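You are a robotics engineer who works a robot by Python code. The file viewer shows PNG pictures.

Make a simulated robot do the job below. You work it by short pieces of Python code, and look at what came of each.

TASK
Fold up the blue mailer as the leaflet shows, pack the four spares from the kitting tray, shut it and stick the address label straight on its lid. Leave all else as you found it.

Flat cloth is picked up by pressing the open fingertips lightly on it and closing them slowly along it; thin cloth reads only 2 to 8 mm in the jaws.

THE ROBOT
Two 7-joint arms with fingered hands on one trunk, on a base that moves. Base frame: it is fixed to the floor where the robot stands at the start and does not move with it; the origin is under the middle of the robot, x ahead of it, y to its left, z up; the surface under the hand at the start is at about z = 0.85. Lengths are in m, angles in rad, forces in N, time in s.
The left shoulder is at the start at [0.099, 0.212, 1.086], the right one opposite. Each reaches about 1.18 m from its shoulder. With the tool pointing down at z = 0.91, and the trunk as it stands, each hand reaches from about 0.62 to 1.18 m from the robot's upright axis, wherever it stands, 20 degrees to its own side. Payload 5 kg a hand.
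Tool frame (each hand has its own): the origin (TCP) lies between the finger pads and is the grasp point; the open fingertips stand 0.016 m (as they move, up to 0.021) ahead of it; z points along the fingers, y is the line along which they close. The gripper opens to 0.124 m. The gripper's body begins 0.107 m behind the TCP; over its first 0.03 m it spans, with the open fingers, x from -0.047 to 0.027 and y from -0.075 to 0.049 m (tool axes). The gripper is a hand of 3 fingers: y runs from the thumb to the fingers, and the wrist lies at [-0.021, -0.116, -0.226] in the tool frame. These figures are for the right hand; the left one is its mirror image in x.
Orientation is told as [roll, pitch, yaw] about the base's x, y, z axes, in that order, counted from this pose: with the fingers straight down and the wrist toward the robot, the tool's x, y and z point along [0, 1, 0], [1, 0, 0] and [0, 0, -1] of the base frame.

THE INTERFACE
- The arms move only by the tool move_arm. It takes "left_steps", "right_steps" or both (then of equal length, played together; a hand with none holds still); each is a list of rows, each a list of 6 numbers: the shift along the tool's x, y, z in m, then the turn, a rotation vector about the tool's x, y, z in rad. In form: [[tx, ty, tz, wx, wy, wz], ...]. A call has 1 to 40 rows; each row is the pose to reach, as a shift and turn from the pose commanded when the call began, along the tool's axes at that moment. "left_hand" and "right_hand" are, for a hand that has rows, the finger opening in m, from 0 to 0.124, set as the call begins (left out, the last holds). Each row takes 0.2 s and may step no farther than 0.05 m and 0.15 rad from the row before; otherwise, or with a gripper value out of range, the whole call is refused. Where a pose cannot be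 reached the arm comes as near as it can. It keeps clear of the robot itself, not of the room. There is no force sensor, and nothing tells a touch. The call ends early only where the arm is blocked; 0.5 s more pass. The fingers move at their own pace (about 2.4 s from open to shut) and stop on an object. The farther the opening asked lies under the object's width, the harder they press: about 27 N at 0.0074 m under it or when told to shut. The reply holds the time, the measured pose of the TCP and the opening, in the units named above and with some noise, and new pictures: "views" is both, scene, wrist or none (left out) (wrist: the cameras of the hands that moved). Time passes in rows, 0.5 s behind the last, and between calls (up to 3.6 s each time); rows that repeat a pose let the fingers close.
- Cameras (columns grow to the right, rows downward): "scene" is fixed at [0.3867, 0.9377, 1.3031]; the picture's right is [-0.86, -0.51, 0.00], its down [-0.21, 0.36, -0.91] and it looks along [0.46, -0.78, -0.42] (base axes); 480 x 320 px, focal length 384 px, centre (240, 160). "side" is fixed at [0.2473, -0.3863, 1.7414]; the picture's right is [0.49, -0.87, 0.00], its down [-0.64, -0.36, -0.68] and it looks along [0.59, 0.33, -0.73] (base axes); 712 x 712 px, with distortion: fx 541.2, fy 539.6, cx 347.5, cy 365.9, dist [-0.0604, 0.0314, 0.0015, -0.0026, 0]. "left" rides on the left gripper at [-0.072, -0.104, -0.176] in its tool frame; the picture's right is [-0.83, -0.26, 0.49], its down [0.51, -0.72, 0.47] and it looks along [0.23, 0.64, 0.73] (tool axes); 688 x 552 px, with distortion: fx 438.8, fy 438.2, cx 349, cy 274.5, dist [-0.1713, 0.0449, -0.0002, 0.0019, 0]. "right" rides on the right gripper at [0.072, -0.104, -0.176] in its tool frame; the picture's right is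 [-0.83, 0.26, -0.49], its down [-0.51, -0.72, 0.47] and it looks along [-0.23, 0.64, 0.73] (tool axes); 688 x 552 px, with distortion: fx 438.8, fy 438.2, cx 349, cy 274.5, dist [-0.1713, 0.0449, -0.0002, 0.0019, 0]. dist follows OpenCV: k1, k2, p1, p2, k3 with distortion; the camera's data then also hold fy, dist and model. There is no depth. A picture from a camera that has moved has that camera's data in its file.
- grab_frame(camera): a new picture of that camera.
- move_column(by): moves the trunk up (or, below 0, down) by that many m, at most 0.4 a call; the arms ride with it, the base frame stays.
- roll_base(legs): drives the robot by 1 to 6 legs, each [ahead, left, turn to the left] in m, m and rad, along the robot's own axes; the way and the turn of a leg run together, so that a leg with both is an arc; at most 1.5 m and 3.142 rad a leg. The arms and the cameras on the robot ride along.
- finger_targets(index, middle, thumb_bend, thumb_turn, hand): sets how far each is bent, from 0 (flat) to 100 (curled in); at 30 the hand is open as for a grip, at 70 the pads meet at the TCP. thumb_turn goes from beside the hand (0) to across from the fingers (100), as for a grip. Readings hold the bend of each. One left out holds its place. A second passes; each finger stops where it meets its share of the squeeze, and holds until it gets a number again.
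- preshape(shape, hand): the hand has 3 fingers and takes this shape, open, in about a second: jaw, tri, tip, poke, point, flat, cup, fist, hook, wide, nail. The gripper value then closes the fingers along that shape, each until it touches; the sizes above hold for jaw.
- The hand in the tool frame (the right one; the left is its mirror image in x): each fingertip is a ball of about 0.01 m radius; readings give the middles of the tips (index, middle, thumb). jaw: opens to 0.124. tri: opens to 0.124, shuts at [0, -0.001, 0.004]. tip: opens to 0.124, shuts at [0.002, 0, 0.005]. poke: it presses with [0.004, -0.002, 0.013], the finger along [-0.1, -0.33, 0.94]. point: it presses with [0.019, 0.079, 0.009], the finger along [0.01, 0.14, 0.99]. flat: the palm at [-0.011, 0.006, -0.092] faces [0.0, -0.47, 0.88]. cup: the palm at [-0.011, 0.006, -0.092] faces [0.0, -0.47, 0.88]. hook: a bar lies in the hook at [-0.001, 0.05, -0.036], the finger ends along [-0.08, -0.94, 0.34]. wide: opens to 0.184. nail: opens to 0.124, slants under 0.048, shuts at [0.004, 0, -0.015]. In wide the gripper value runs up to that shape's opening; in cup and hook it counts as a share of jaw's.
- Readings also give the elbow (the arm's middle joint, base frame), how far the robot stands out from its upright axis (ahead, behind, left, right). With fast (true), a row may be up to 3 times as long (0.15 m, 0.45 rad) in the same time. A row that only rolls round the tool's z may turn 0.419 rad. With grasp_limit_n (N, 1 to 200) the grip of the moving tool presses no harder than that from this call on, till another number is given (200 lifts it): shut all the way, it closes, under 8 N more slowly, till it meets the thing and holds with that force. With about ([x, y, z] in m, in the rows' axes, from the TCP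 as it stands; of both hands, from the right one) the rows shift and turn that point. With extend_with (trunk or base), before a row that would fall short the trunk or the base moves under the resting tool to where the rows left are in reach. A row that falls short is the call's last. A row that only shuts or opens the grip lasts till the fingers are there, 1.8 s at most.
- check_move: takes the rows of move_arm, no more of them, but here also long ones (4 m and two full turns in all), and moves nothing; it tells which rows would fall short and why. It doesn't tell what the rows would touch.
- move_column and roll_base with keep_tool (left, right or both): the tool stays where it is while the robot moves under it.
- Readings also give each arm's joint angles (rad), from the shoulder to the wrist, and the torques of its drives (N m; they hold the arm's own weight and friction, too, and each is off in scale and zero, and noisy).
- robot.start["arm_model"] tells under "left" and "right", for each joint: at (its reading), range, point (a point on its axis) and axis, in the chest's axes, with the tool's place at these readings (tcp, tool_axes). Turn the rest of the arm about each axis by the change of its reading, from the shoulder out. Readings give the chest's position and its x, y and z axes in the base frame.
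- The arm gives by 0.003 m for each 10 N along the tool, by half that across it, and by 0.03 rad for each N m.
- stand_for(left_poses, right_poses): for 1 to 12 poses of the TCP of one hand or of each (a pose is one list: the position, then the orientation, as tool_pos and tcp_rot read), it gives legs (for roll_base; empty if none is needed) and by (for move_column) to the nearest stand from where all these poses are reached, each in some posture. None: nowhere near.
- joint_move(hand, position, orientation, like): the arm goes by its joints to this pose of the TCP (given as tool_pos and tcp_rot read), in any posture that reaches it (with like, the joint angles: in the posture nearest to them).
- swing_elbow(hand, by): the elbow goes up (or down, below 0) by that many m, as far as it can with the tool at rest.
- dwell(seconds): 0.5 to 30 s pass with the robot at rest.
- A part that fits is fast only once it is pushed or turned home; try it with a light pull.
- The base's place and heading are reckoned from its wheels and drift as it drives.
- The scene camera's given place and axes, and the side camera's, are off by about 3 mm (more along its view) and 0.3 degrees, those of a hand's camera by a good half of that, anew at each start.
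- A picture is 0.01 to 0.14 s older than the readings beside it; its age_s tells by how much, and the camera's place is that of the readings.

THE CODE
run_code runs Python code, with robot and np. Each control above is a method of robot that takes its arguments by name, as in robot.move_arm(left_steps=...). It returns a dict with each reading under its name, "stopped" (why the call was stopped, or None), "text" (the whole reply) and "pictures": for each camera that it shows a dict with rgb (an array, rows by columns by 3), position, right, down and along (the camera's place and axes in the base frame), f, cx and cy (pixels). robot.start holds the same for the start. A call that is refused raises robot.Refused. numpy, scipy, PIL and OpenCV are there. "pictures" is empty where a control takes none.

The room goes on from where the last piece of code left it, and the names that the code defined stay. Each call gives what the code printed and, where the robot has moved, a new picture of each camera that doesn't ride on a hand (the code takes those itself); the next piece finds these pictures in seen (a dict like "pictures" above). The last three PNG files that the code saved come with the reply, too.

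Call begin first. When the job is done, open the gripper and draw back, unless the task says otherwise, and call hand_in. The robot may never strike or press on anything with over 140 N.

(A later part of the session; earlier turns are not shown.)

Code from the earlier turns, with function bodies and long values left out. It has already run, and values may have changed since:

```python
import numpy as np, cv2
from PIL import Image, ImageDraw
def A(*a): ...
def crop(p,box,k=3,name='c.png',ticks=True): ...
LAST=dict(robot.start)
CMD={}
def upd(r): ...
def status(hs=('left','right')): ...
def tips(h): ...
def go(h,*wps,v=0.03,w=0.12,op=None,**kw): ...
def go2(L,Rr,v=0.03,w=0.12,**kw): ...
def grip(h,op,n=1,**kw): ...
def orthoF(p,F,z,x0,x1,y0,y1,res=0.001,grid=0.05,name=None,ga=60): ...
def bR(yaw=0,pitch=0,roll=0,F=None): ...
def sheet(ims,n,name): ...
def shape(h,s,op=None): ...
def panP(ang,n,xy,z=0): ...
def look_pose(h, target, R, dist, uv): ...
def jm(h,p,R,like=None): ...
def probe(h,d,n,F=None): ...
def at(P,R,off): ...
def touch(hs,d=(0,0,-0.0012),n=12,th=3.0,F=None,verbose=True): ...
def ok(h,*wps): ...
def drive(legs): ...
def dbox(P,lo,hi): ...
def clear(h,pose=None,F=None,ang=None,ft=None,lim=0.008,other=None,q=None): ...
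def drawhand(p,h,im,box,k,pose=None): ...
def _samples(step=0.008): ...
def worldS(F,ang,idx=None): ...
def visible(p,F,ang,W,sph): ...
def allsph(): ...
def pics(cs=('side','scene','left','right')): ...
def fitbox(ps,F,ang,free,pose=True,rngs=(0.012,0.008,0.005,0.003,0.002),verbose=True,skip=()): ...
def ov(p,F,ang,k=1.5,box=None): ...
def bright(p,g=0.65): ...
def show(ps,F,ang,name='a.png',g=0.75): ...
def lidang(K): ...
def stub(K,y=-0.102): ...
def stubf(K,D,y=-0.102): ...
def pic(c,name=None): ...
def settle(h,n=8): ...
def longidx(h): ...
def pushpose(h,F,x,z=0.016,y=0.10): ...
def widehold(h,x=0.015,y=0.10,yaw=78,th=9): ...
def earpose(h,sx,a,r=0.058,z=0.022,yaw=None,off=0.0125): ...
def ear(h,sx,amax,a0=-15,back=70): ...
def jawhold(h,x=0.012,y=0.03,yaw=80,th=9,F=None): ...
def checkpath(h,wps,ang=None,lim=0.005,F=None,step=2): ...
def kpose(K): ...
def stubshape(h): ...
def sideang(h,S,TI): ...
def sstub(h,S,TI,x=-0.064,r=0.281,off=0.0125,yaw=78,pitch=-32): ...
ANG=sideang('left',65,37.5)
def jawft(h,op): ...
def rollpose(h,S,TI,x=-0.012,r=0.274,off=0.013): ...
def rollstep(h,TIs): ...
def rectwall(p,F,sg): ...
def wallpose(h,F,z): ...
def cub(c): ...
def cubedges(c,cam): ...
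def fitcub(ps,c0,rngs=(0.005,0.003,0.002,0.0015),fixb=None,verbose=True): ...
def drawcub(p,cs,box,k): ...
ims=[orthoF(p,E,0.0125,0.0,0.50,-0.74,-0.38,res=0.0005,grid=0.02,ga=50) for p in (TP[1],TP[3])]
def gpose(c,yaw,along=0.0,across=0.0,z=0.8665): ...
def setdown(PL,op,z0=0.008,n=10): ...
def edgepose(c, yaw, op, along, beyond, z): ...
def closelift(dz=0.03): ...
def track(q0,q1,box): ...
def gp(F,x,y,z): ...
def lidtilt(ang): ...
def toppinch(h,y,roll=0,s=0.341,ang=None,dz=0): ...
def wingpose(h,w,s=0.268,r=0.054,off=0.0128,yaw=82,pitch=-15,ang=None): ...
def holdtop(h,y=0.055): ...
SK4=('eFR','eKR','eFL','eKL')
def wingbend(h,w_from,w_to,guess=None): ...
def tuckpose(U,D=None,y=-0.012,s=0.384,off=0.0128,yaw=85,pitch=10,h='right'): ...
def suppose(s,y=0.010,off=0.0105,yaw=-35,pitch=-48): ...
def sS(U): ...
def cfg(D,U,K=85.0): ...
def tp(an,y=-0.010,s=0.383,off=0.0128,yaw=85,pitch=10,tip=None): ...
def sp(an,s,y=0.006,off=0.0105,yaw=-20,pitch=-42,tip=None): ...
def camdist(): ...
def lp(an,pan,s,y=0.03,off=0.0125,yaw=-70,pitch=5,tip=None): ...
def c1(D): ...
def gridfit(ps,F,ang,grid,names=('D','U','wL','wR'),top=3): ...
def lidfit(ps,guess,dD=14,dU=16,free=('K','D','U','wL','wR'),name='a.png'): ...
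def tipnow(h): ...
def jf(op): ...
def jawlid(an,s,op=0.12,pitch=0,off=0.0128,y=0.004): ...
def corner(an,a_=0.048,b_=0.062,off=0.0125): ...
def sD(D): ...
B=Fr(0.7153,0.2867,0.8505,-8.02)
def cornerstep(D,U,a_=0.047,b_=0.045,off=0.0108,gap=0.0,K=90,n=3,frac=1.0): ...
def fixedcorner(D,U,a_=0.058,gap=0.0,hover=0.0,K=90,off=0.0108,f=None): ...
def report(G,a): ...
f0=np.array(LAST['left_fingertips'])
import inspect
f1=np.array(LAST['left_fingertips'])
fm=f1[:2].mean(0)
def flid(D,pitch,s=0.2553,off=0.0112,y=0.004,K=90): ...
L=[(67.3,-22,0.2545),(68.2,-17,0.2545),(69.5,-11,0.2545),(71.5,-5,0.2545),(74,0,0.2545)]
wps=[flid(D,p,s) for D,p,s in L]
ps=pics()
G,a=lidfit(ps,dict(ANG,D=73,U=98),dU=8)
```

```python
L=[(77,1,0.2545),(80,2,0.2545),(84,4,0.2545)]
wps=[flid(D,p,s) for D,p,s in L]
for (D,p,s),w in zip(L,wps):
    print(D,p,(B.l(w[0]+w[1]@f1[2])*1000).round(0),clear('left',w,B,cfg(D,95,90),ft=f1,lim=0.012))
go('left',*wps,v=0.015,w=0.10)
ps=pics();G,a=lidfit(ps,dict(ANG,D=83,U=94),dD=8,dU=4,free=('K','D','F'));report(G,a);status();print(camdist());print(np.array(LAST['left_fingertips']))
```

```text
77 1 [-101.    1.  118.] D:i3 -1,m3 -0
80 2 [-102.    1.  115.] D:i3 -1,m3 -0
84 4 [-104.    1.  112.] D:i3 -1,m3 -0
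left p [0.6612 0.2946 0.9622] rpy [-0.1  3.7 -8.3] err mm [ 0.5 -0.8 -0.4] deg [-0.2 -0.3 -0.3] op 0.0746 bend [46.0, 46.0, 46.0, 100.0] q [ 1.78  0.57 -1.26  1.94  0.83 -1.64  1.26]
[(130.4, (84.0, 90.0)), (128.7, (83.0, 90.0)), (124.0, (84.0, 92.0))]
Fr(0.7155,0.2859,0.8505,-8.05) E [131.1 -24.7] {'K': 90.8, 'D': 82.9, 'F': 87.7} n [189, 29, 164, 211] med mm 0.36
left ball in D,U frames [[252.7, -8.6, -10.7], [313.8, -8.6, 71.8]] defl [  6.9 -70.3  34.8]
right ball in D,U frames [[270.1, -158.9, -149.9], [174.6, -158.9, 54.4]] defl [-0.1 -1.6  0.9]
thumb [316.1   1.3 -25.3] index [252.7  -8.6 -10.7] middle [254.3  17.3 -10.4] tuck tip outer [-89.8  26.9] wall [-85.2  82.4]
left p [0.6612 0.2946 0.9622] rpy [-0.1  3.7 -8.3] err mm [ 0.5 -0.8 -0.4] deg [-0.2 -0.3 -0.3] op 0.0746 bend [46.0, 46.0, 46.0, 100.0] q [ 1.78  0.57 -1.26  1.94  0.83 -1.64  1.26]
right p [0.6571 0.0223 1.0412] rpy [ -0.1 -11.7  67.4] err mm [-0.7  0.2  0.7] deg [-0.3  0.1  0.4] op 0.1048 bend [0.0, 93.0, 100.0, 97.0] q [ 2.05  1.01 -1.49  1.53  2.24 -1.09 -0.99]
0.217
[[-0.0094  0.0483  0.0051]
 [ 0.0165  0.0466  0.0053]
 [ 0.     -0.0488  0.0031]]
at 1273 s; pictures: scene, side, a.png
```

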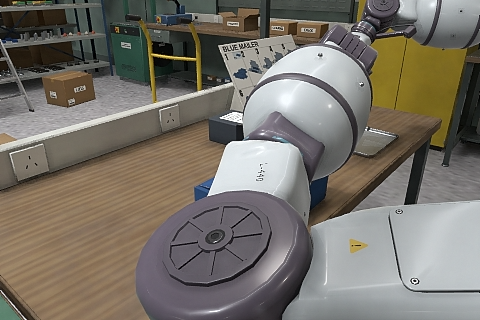

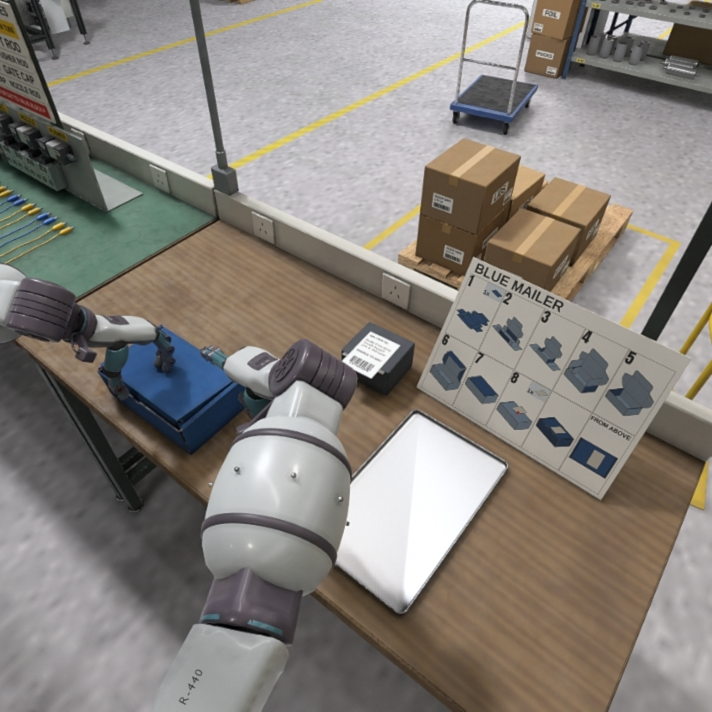

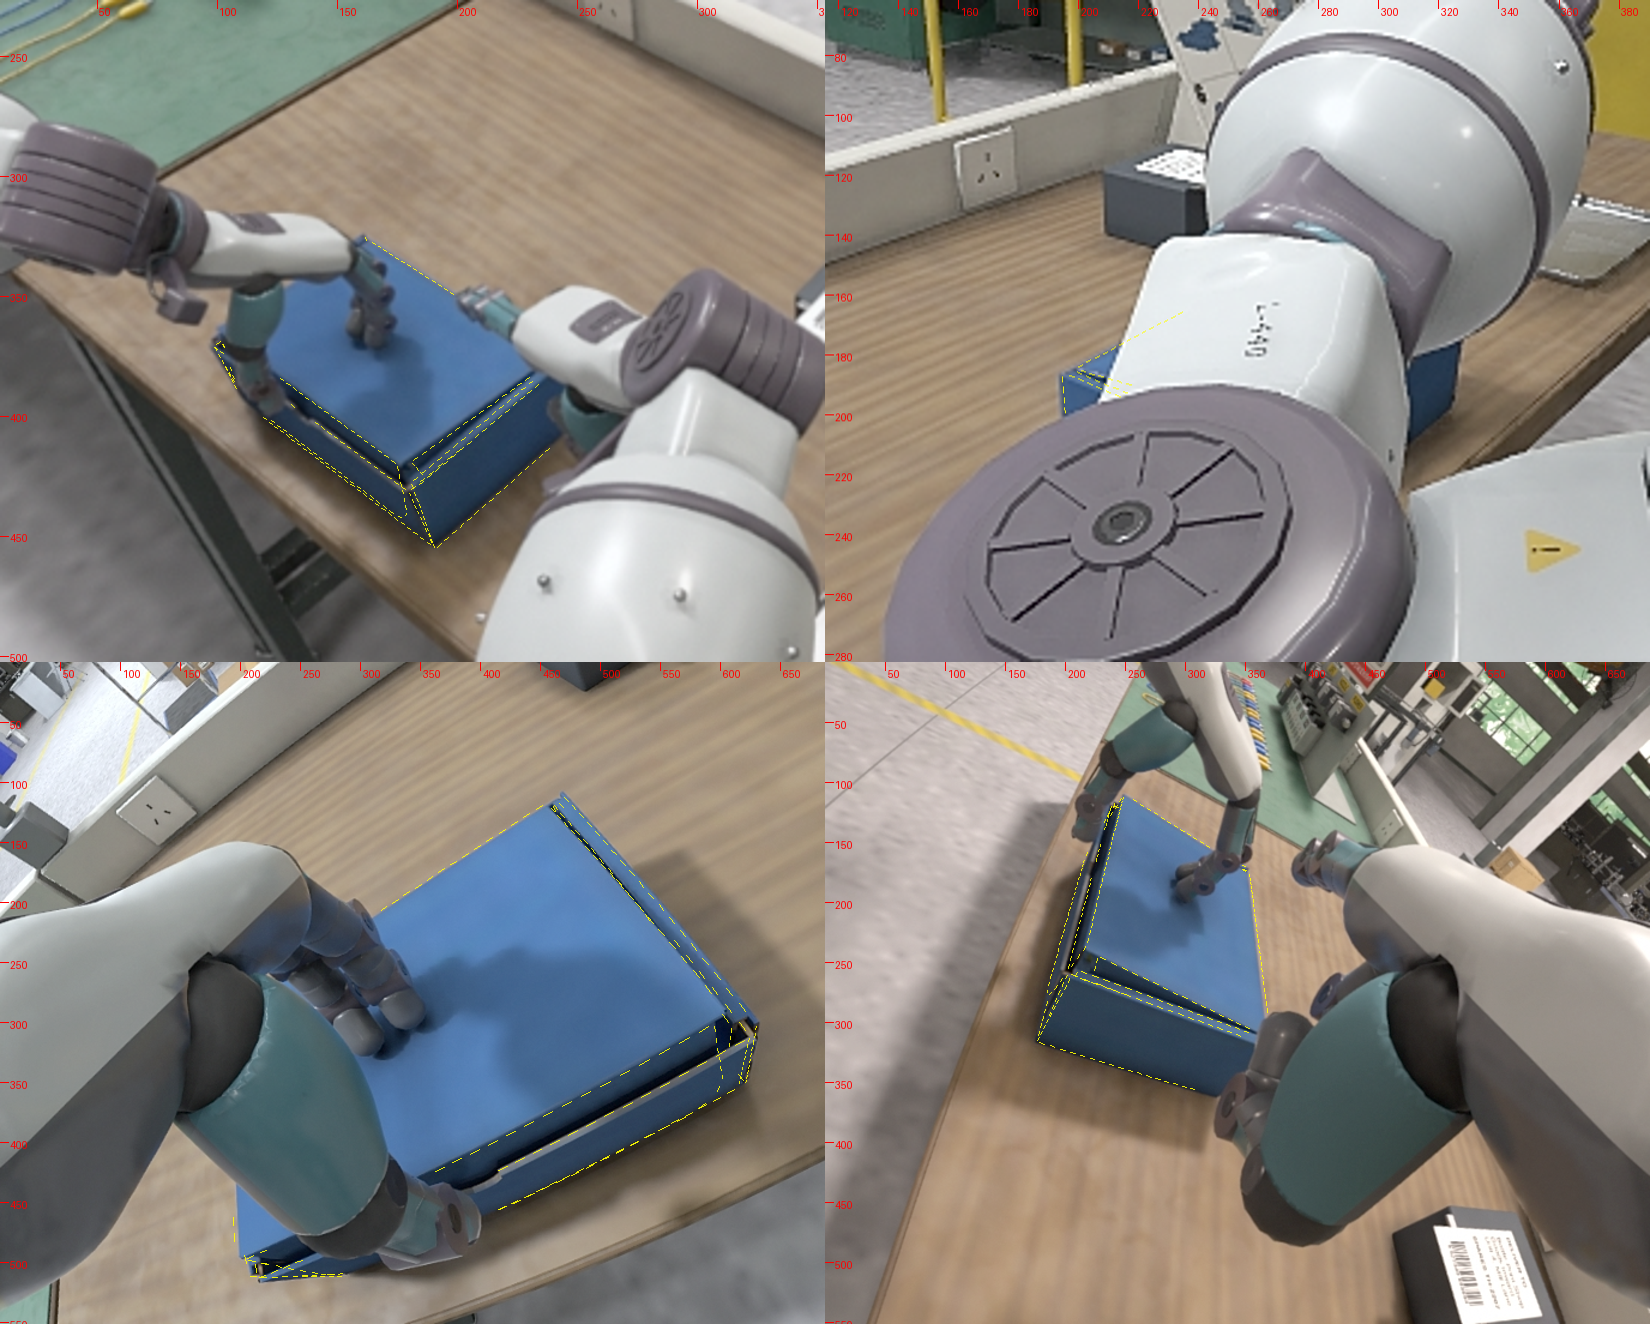

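```python
L=[(87,5,0.2545),(90.5,6,0.2545)]
wps=[flid(D,p,s) for D,p,s in L]
go('left',*wps,v=0.010,w=0.10)
ps=pics();G,a=lidfit(ps,dict(ANG,D=89,U=90),dD=5,dU=0,free=('K','D','F'));report(G,a);status();print(camdist());print(np.array(LAST['left_fingertips']))
print(B.l(tips('left')))
```

```text
left p [0.6592 0.2957 0.954 ] rpy [ 0.1  6.  -8.3] err mm [-0.   0.1  0.1] deg [ 0.1 -0.1 -0.2] op 0.0752 bend [46.0, 46.0, 46.0, 100.0] q [ 1.77  0.57 -1.26  1.92  0.85 -1.64  1.25]
[(107.0, (91.0, 90.0)), (104.6, (90.0, 90.0)), (104.5, (89.0, 90.0))]
Fr(0.7159,0.2856,0.8505,-8.14) E [131.5 -24.9] {'K': 91.4, 'D': 88.9, 'F': 87.5} n [168, 30, 148, 234] med mm 0.47
left ball in D,U frames [[253.0, -7.6, -10.9], [313.6, -7.6, 71.5]] defl [  6.9 -70.3  34.8]
right ball in D,U frames [[251.5, -158.8, -161.0], [163.5, -158.8, 73.0]] defl [-0.1 -1.6  0.9]
thumb [301.1   2.  -24.8] index [253.   -7.6 -10.9] middle [254.1  18.1 -11.6] tuck tip outer [-83.1   7.7] wall [-85.6  82.4]
left p [0.6592 0.2957 0.954 ] rpy [ 0.1  6.  -8.3] err mm [-0.   0.1  0.1] deg [ 0.1 -0.1 -0.2] op 0.0752 bend [46.0, 46.0, 46.0, 100.0] q [ 1.77  0.57 -1.26  1.92  0.85 -1.64  1.25]
right p [0.6572 0.0222 1.041 ] rpy [ -0.1 -11.7  67.4] err mm [-0.6  0.1  0.5] deg [-0.3  0.1  0.4] op 0.1048 bend [0.0, 93.0, 100.0, 97.0] q [ 2.05  1.01 -1.49  1.53  2.24 -1.09 -0.99]
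0.221
[[-0.0094  0.0483  0.0051]
 [ 0.0163  0.0471  0.0045]
 [ 0.     -0.0488  0.0031]]
[[-0.0093 -0.0085  0.0934]
 [-0.0104  0.0172  0.0942]
 [-0.1057  0.0013  0.1055]]
at 1274 s; pictures: scene, side, a.png
```

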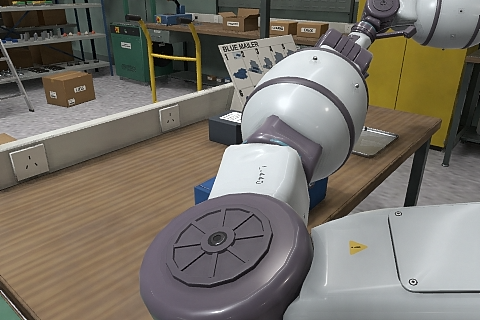

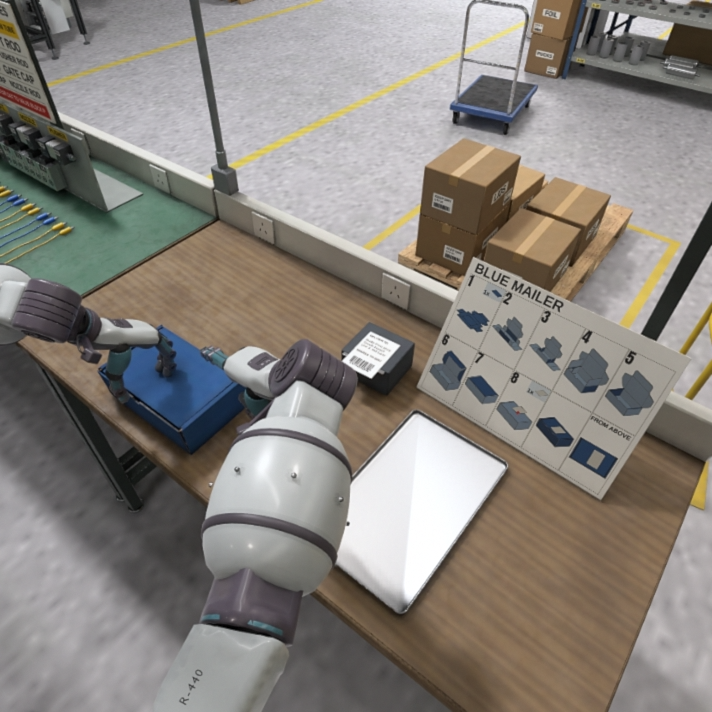

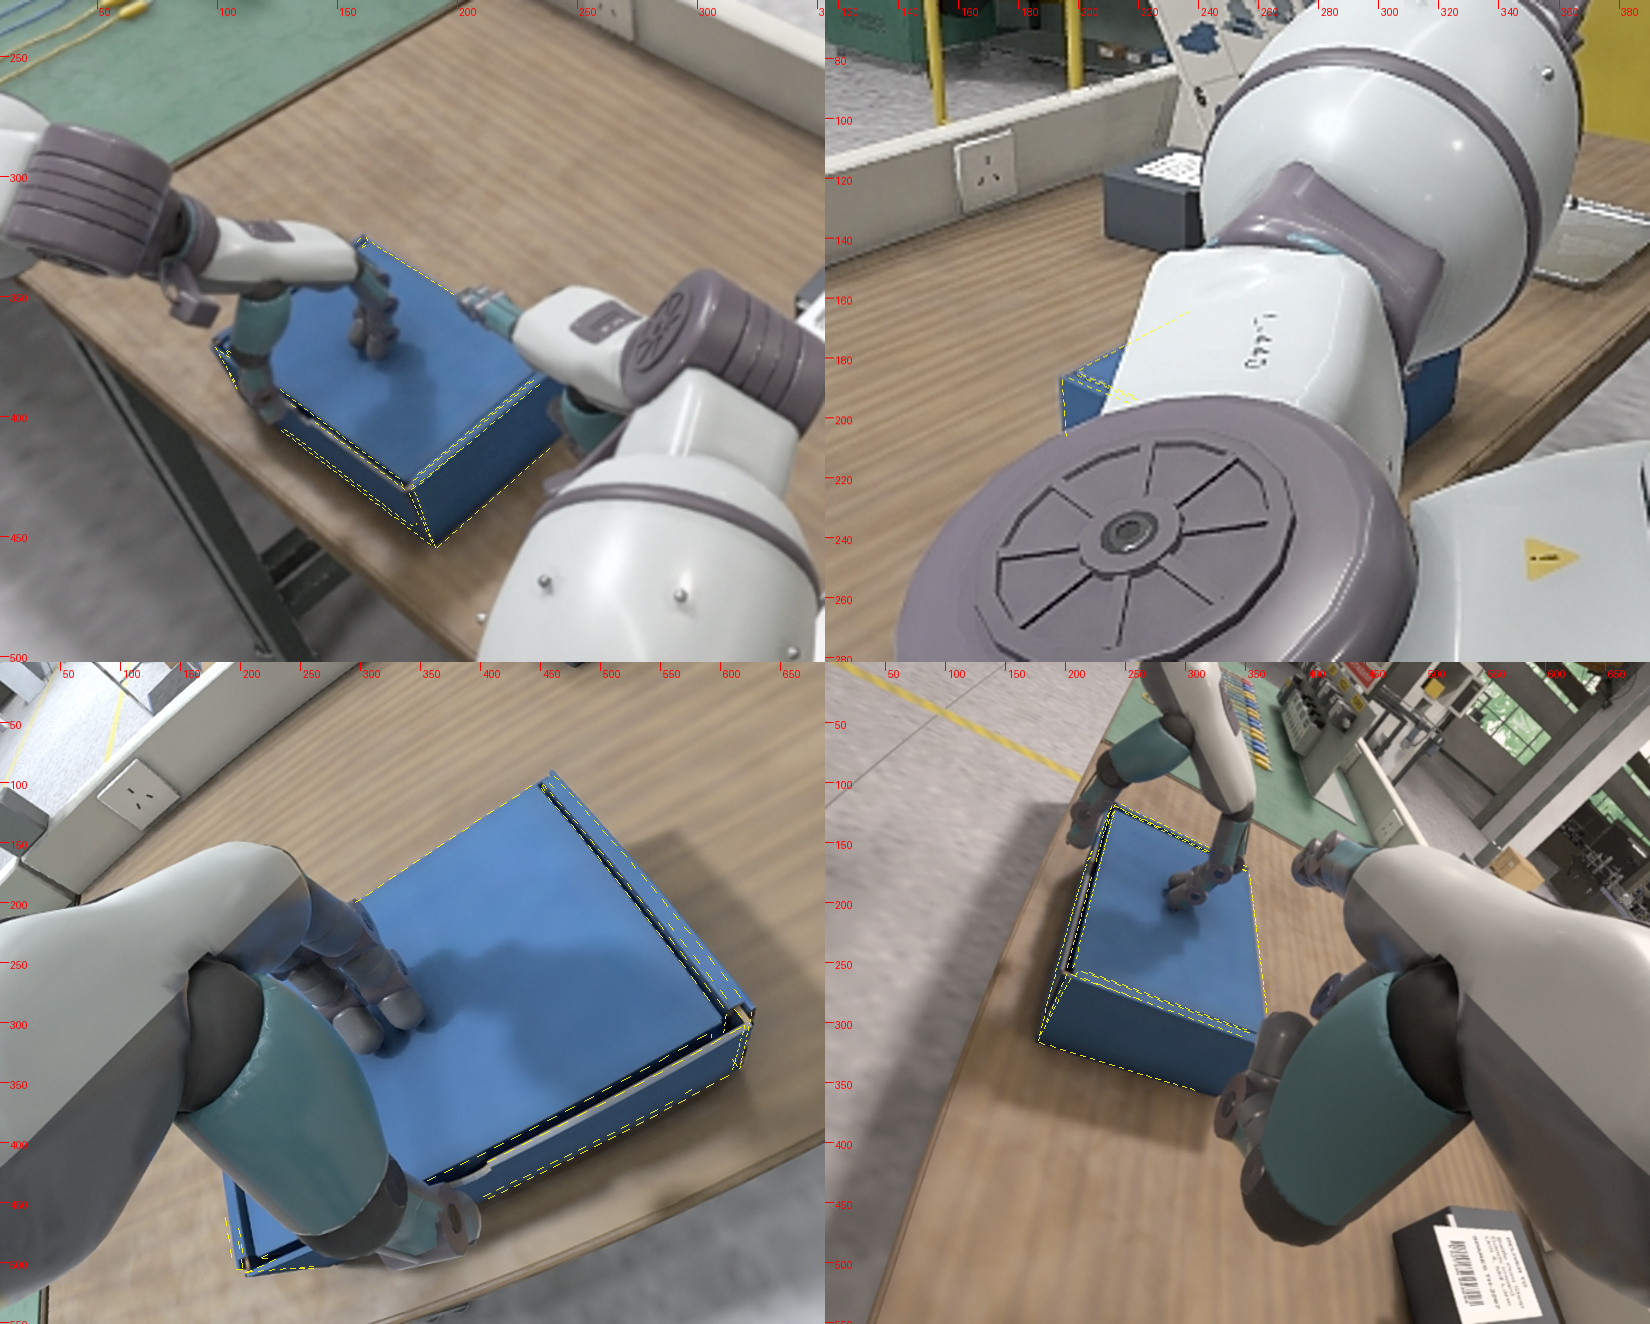

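```python
go('left',flid(92,6,0.2545),v=0.006,w=0.10)
print(B.l(tips('left')),np.array(LAST['left_fingertips']))
pA=pics()
P,R=CMD['left']
go('left',(P+A(0,0,0.012),R),v=0.006)
go('left',(P+A(0,0,0.05),R),v=0.03)
ps=pics();G,a=lidfit(ps,dict(ANG,D=86,U=90),dD=8,dU=0,free=('K','D','F'));report(G,a);status();print(camdist())
```

```text
left p [0.6588 0.2962 0.9523] rpy [-0.1  5.8 -8.3] err mm [-0.2  0.6  0.8] deg [-0.1 -0.2 -0.3] op 0.0755 bend [46.0, 46.0, 46.0, 100.0] q [ 1.77  0.57 -1.26  1.93  0.85 -1.64  1.25]
[[-0.0098 -0.0081  0.0919]
 [-0.0103  0.0174  0.0928]
 [-0.1061  0.0018  0.1036]] [[-0.0094  0.0483  0.0051]
 [ 0.0161  0.0476  0.0042]
 [ 0.     -0.0488  0.0031]]
left p [0.6578 0.2978 0.9631] rpy [-0.1  6.  -8.3] err mm [-1.2  2.2 -0.4] deg [-0.1 -0.  -0.3] op 0.0757 bend [46.0, 46.0, 46.0, 100.0] q [ 1.78  0.57 -1.25  1.93  0.86 -1.65  1.25]
left p [0.6593 0.2962 1.0021] rpy [-0.1  6.  -8.3] err mm [0.3 0.6 0.6] deg [-0.1 -0.  -0.3] op 0.0756 bend [45.0, 46.0, 46.0, 100.0] q [ 1.82  0.56 -1.22  1.92  0.91 -1.69  1.24]
[(128.1, (89.0, 90.0)), (127.9, (91.0, 90.0)), (126.7, (88.0, 90.0))]
Fr(0.7160,0.2854,0.8505,-8.21) E [131.8 -25.1] {'K': 91.8, 'D': 87.6, 'F': 86.0} n [214, 0, 160, 244] med mm 0.43
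left ball in D,U frames [[253.3, -6.9, -57.6], [266.9, -6.9, 71.2]] defl [  6.9 -70.3  34.8]
right ball in D,U frames [[252.9, -158.6, -159.6], [164.9, -158.6, 71.6]] defl [-0.1 -1.6  0.9]
thumb [256.    2.7 -25.3] index [253.3  -6.9 -57.6] middle [253.9  18.6 -58.5] tuck tip outer [-84.9  10.3] wall [-87.6  82.3]
left p [0.6593 0.2962 1.0021] rpy [-0.1  6.  -8.3] err mm [0.3 0.6 0.6] deg [-0.1 -0.  -0.3] op 0.0756 bend [45.0, 46.0, 46.0, 100.0] q [ 1.82  0.56 -1.22  1.92  0.91 -1.69  1.24]
right p [0.6577 0.0221 1.0412] rpy [ -0.1 -11.6  67.3] err mm [-0.1 -0.   0.7] deg [-0.4  0.   0.3] op 0.1048 bend [0.0, 93.0, 100.0, 97.0] q [ 2.05  1.01 -1.49  1.53  2.24 -1.09 -0.99]
0.211
at 1276 s; pictures: scene, side, a.png
```

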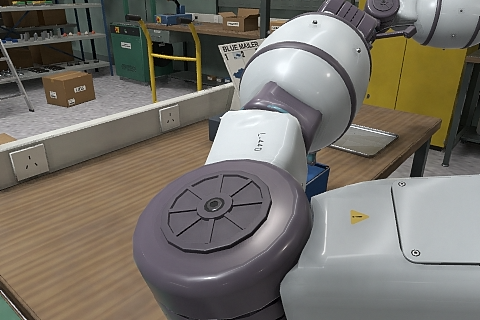

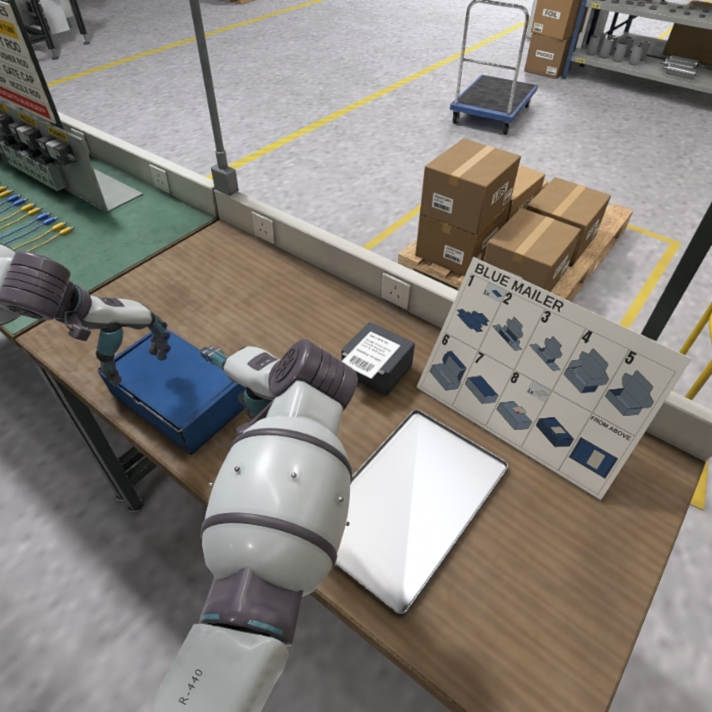

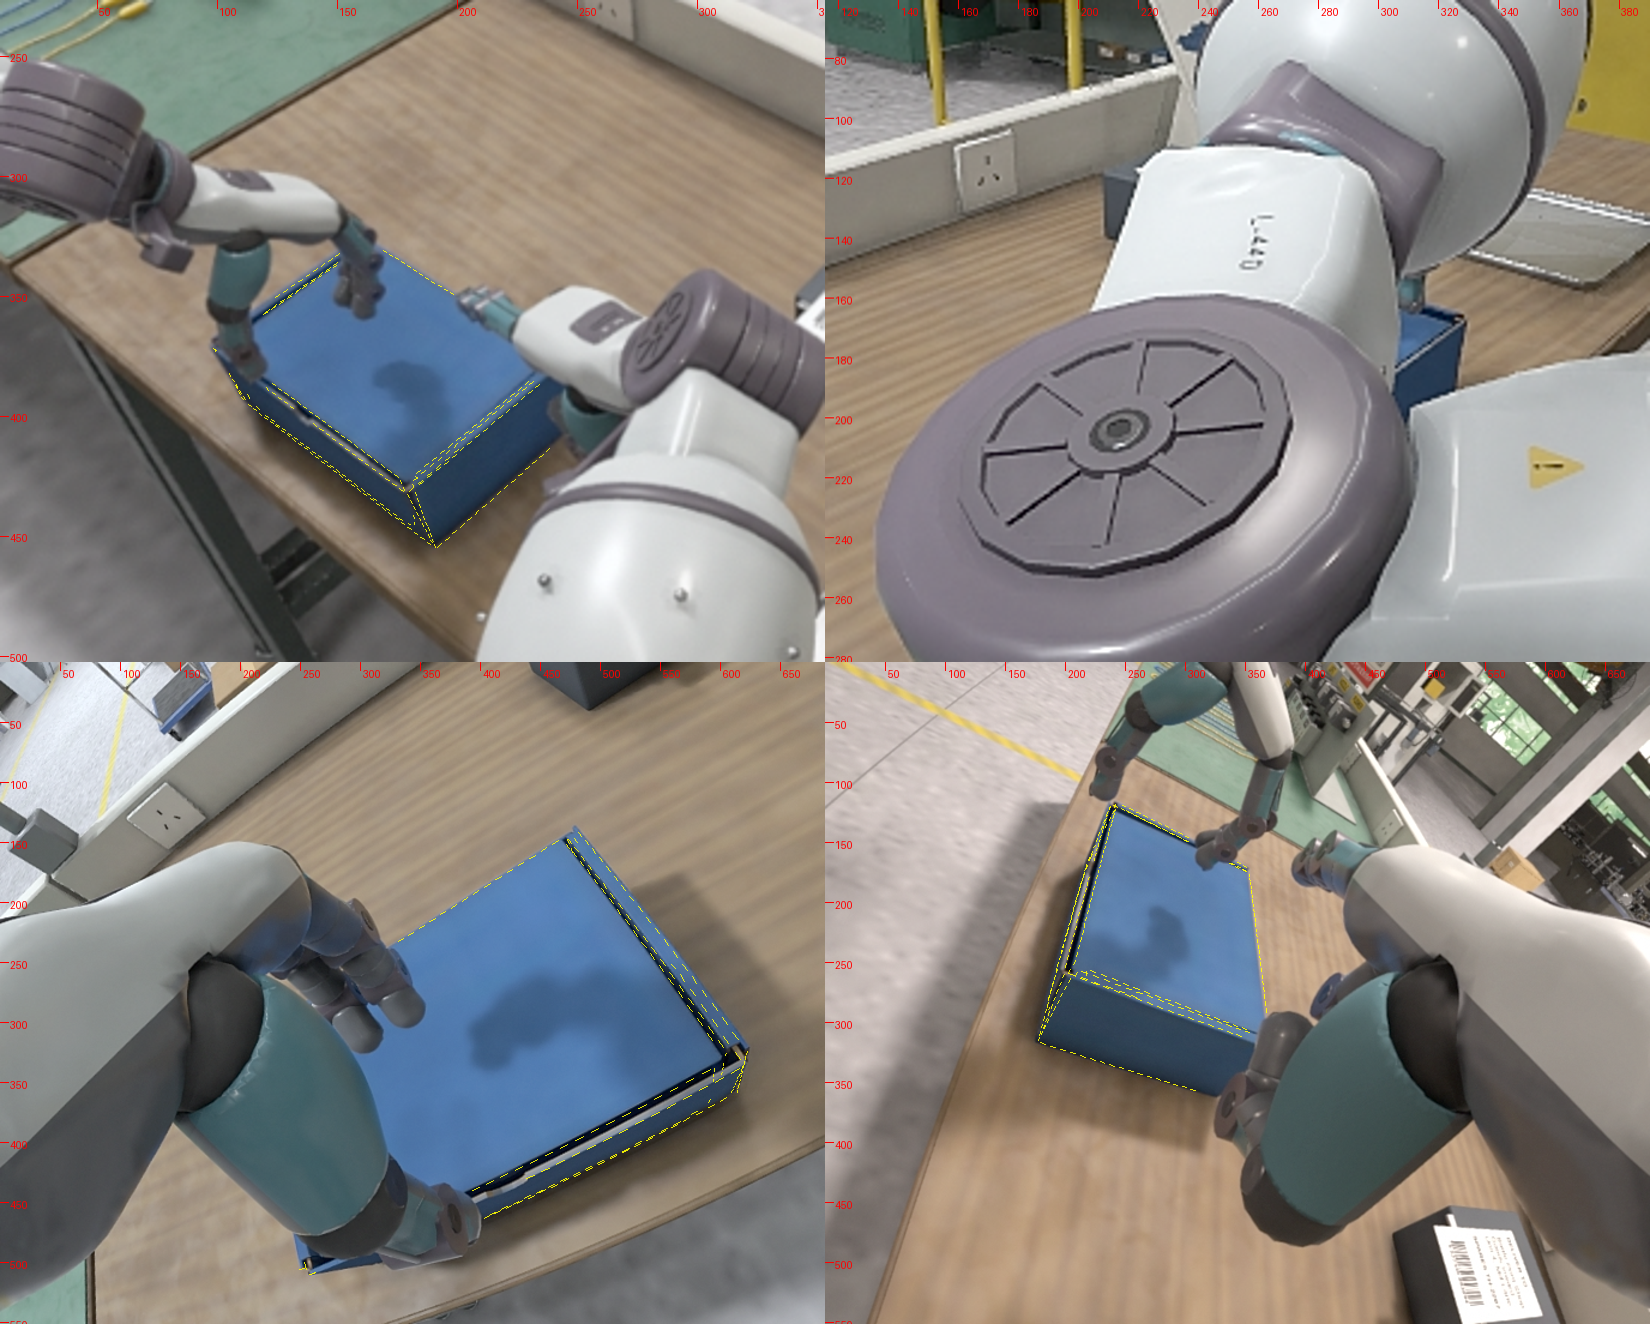

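```python
p0=ps
settle(15) if 'settle' in globals() else None
ps=pics();G,a=fitbox(ps,B,dict(ANG,K=91.5,D=88,U=90),['K','D','F'],skip=SK4,rngs=(0.005,0.003,0.002));print(G,a)
i=2
ims=[crop(p0[2],(440,120,660,460),3,None),crop(ps[2],(440,120,660,460),3,None)]
W=Image.new('RGB',(1320,1020));W.paste(ims[0],(0,0));W.paste(ims[1],(660,0));W.save('a.png')
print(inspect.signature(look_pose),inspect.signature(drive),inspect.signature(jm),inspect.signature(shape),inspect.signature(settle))
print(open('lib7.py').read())
```

```text
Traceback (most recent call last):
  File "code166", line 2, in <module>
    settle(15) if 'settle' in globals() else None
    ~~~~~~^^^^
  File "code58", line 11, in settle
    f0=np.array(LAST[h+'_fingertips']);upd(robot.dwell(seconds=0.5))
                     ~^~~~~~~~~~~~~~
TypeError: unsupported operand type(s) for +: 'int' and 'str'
at 1276 s; pictures: none, as the robot has not moved
```

```python
p0=ps
upd(robot.dwell(seconds=15))
ps=pics();G,a=fitbox(ps,B,dict(ANG,K=91.5,D=88,U=90),['K','D','F'],skip=SK4,rngs=(0.005,0.003,0.002));print(G,a)
ims=[crop(p0[2],(440,120,660,460),3,None),crop(ps[2],(440,120,660,460),3,None)]
W=Image.new('RGB',(1320,1020));W.paste(ims[0],(0,0));W.paste(ims[1],(660,0));W.save('a.png')
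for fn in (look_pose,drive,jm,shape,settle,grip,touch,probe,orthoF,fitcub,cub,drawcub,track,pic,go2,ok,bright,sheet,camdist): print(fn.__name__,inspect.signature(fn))
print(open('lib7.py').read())
```

```text
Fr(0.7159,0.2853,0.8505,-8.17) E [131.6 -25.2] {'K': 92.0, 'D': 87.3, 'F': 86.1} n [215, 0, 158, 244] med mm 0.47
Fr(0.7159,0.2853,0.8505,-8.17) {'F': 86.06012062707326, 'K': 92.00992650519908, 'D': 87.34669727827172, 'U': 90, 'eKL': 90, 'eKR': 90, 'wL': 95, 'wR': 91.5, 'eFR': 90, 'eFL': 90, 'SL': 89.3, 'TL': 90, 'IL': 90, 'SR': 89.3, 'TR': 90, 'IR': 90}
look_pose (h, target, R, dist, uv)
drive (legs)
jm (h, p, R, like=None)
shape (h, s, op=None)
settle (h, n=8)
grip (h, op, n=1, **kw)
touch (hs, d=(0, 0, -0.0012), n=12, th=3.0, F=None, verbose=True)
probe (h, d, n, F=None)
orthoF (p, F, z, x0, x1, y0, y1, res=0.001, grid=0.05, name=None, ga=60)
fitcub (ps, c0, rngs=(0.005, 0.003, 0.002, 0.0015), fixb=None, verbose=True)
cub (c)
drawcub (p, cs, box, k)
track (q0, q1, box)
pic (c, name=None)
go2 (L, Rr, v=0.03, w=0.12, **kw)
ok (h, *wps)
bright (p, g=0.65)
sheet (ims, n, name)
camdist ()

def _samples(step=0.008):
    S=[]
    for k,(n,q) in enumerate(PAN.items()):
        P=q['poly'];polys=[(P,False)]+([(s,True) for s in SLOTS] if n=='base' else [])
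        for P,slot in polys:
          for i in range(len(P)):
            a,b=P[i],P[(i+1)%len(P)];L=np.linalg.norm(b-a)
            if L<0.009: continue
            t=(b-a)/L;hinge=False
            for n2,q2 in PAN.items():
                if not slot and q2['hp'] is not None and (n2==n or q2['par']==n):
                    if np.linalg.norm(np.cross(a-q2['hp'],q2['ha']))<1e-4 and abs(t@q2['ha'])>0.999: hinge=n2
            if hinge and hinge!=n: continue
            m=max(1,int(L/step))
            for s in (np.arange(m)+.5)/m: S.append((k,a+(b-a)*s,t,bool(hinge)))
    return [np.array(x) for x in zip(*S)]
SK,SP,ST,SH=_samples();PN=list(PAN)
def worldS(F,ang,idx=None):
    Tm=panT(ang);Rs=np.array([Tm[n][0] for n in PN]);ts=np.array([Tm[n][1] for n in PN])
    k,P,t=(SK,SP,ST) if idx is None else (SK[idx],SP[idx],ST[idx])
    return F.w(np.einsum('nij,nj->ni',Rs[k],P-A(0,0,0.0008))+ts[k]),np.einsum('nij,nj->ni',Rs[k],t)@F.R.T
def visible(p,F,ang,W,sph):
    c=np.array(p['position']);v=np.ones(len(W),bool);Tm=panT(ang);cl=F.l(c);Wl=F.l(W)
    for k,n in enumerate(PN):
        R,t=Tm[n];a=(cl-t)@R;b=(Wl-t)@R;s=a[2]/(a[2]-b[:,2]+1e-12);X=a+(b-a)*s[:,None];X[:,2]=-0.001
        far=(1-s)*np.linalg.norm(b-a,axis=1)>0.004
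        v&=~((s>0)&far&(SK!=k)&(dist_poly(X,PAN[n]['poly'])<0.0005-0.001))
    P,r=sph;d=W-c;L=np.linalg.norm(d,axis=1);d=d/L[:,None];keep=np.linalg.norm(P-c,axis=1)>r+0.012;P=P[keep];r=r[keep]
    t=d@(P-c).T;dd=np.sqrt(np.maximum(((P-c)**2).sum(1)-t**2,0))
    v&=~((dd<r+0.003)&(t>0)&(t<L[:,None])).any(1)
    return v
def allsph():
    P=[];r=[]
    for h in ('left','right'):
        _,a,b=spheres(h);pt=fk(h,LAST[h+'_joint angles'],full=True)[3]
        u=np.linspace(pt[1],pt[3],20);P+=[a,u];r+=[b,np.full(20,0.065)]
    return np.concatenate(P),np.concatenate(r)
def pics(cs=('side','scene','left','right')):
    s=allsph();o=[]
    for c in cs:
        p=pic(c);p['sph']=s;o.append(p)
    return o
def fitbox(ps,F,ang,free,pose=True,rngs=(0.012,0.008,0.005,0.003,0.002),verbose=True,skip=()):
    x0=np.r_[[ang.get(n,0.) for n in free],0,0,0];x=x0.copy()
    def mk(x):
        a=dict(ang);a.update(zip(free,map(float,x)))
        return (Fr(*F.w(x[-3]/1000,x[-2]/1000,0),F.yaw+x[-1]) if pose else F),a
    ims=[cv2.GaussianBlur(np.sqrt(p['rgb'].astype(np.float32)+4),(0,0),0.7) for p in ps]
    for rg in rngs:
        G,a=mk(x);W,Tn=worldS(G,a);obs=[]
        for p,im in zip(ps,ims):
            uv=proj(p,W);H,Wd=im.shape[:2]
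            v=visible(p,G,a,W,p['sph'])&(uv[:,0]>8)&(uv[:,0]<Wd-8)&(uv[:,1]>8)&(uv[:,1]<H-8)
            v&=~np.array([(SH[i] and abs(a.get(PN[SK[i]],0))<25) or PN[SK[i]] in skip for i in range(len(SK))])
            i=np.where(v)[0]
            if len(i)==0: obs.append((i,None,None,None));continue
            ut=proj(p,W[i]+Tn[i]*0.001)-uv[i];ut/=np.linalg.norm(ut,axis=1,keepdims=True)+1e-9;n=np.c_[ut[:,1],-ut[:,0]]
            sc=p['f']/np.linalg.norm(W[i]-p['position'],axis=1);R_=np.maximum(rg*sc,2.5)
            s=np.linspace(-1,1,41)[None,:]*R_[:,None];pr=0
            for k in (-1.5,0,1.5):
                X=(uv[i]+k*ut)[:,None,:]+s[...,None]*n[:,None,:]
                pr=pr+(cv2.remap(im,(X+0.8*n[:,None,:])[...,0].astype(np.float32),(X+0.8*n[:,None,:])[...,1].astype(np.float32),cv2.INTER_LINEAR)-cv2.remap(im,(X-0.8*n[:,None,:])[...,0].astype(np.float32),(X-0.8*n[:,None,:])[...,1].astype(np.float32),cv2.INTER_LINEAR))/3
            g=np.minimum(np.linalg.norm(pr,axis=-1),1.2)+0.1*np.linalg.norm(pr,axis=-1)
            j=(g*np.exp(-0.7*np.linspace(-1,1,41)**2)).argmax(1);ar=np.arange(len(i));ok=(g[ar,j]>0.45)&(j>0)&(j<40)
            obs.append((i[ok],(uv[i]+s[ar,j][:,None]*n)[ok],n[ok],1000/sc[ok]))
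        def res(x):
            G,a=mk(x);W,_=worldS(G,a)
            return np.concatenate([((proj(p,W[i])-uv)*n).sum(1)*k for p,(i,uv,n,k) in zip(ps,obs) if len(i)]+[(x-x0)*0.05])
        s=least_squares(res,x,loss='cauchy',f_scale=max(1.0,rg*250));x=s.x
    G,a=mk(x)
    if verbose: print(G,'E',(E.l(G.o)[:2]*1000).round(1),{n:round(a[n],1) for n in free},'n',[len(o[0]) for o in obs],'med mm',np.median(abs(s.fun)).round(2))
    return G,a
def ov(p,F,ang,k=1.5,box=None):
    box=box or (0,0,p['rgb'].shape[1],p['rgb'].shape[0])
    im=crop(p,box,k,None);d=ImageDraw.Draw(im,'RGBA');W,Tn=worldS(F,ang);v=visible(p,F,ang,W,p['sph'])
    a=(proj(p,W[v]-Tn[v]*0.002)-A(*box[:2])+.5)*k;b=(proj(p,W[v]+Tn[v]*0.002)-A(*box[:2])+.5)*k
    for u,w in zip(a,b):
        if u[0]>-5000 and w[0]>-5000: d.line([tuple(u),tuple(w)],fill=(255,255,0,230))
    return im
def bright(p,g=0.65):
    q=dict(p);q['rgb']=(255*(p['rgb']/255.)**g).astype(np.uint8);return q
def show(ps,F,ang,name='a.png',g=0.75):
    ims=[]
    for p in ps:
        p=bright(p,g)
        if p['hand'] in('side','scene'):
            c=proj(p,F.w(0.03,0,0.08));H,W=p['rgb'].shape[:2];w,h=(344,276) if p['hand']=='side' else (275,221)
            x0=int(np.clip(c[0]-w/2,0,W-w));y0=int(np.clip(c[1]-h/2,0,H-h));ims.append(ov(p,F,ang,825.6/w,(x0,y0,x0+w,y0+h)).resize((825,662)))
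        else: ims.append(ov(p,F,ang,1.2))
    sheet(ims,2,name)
at 1291 s; pictures: scene, side, a.png
```

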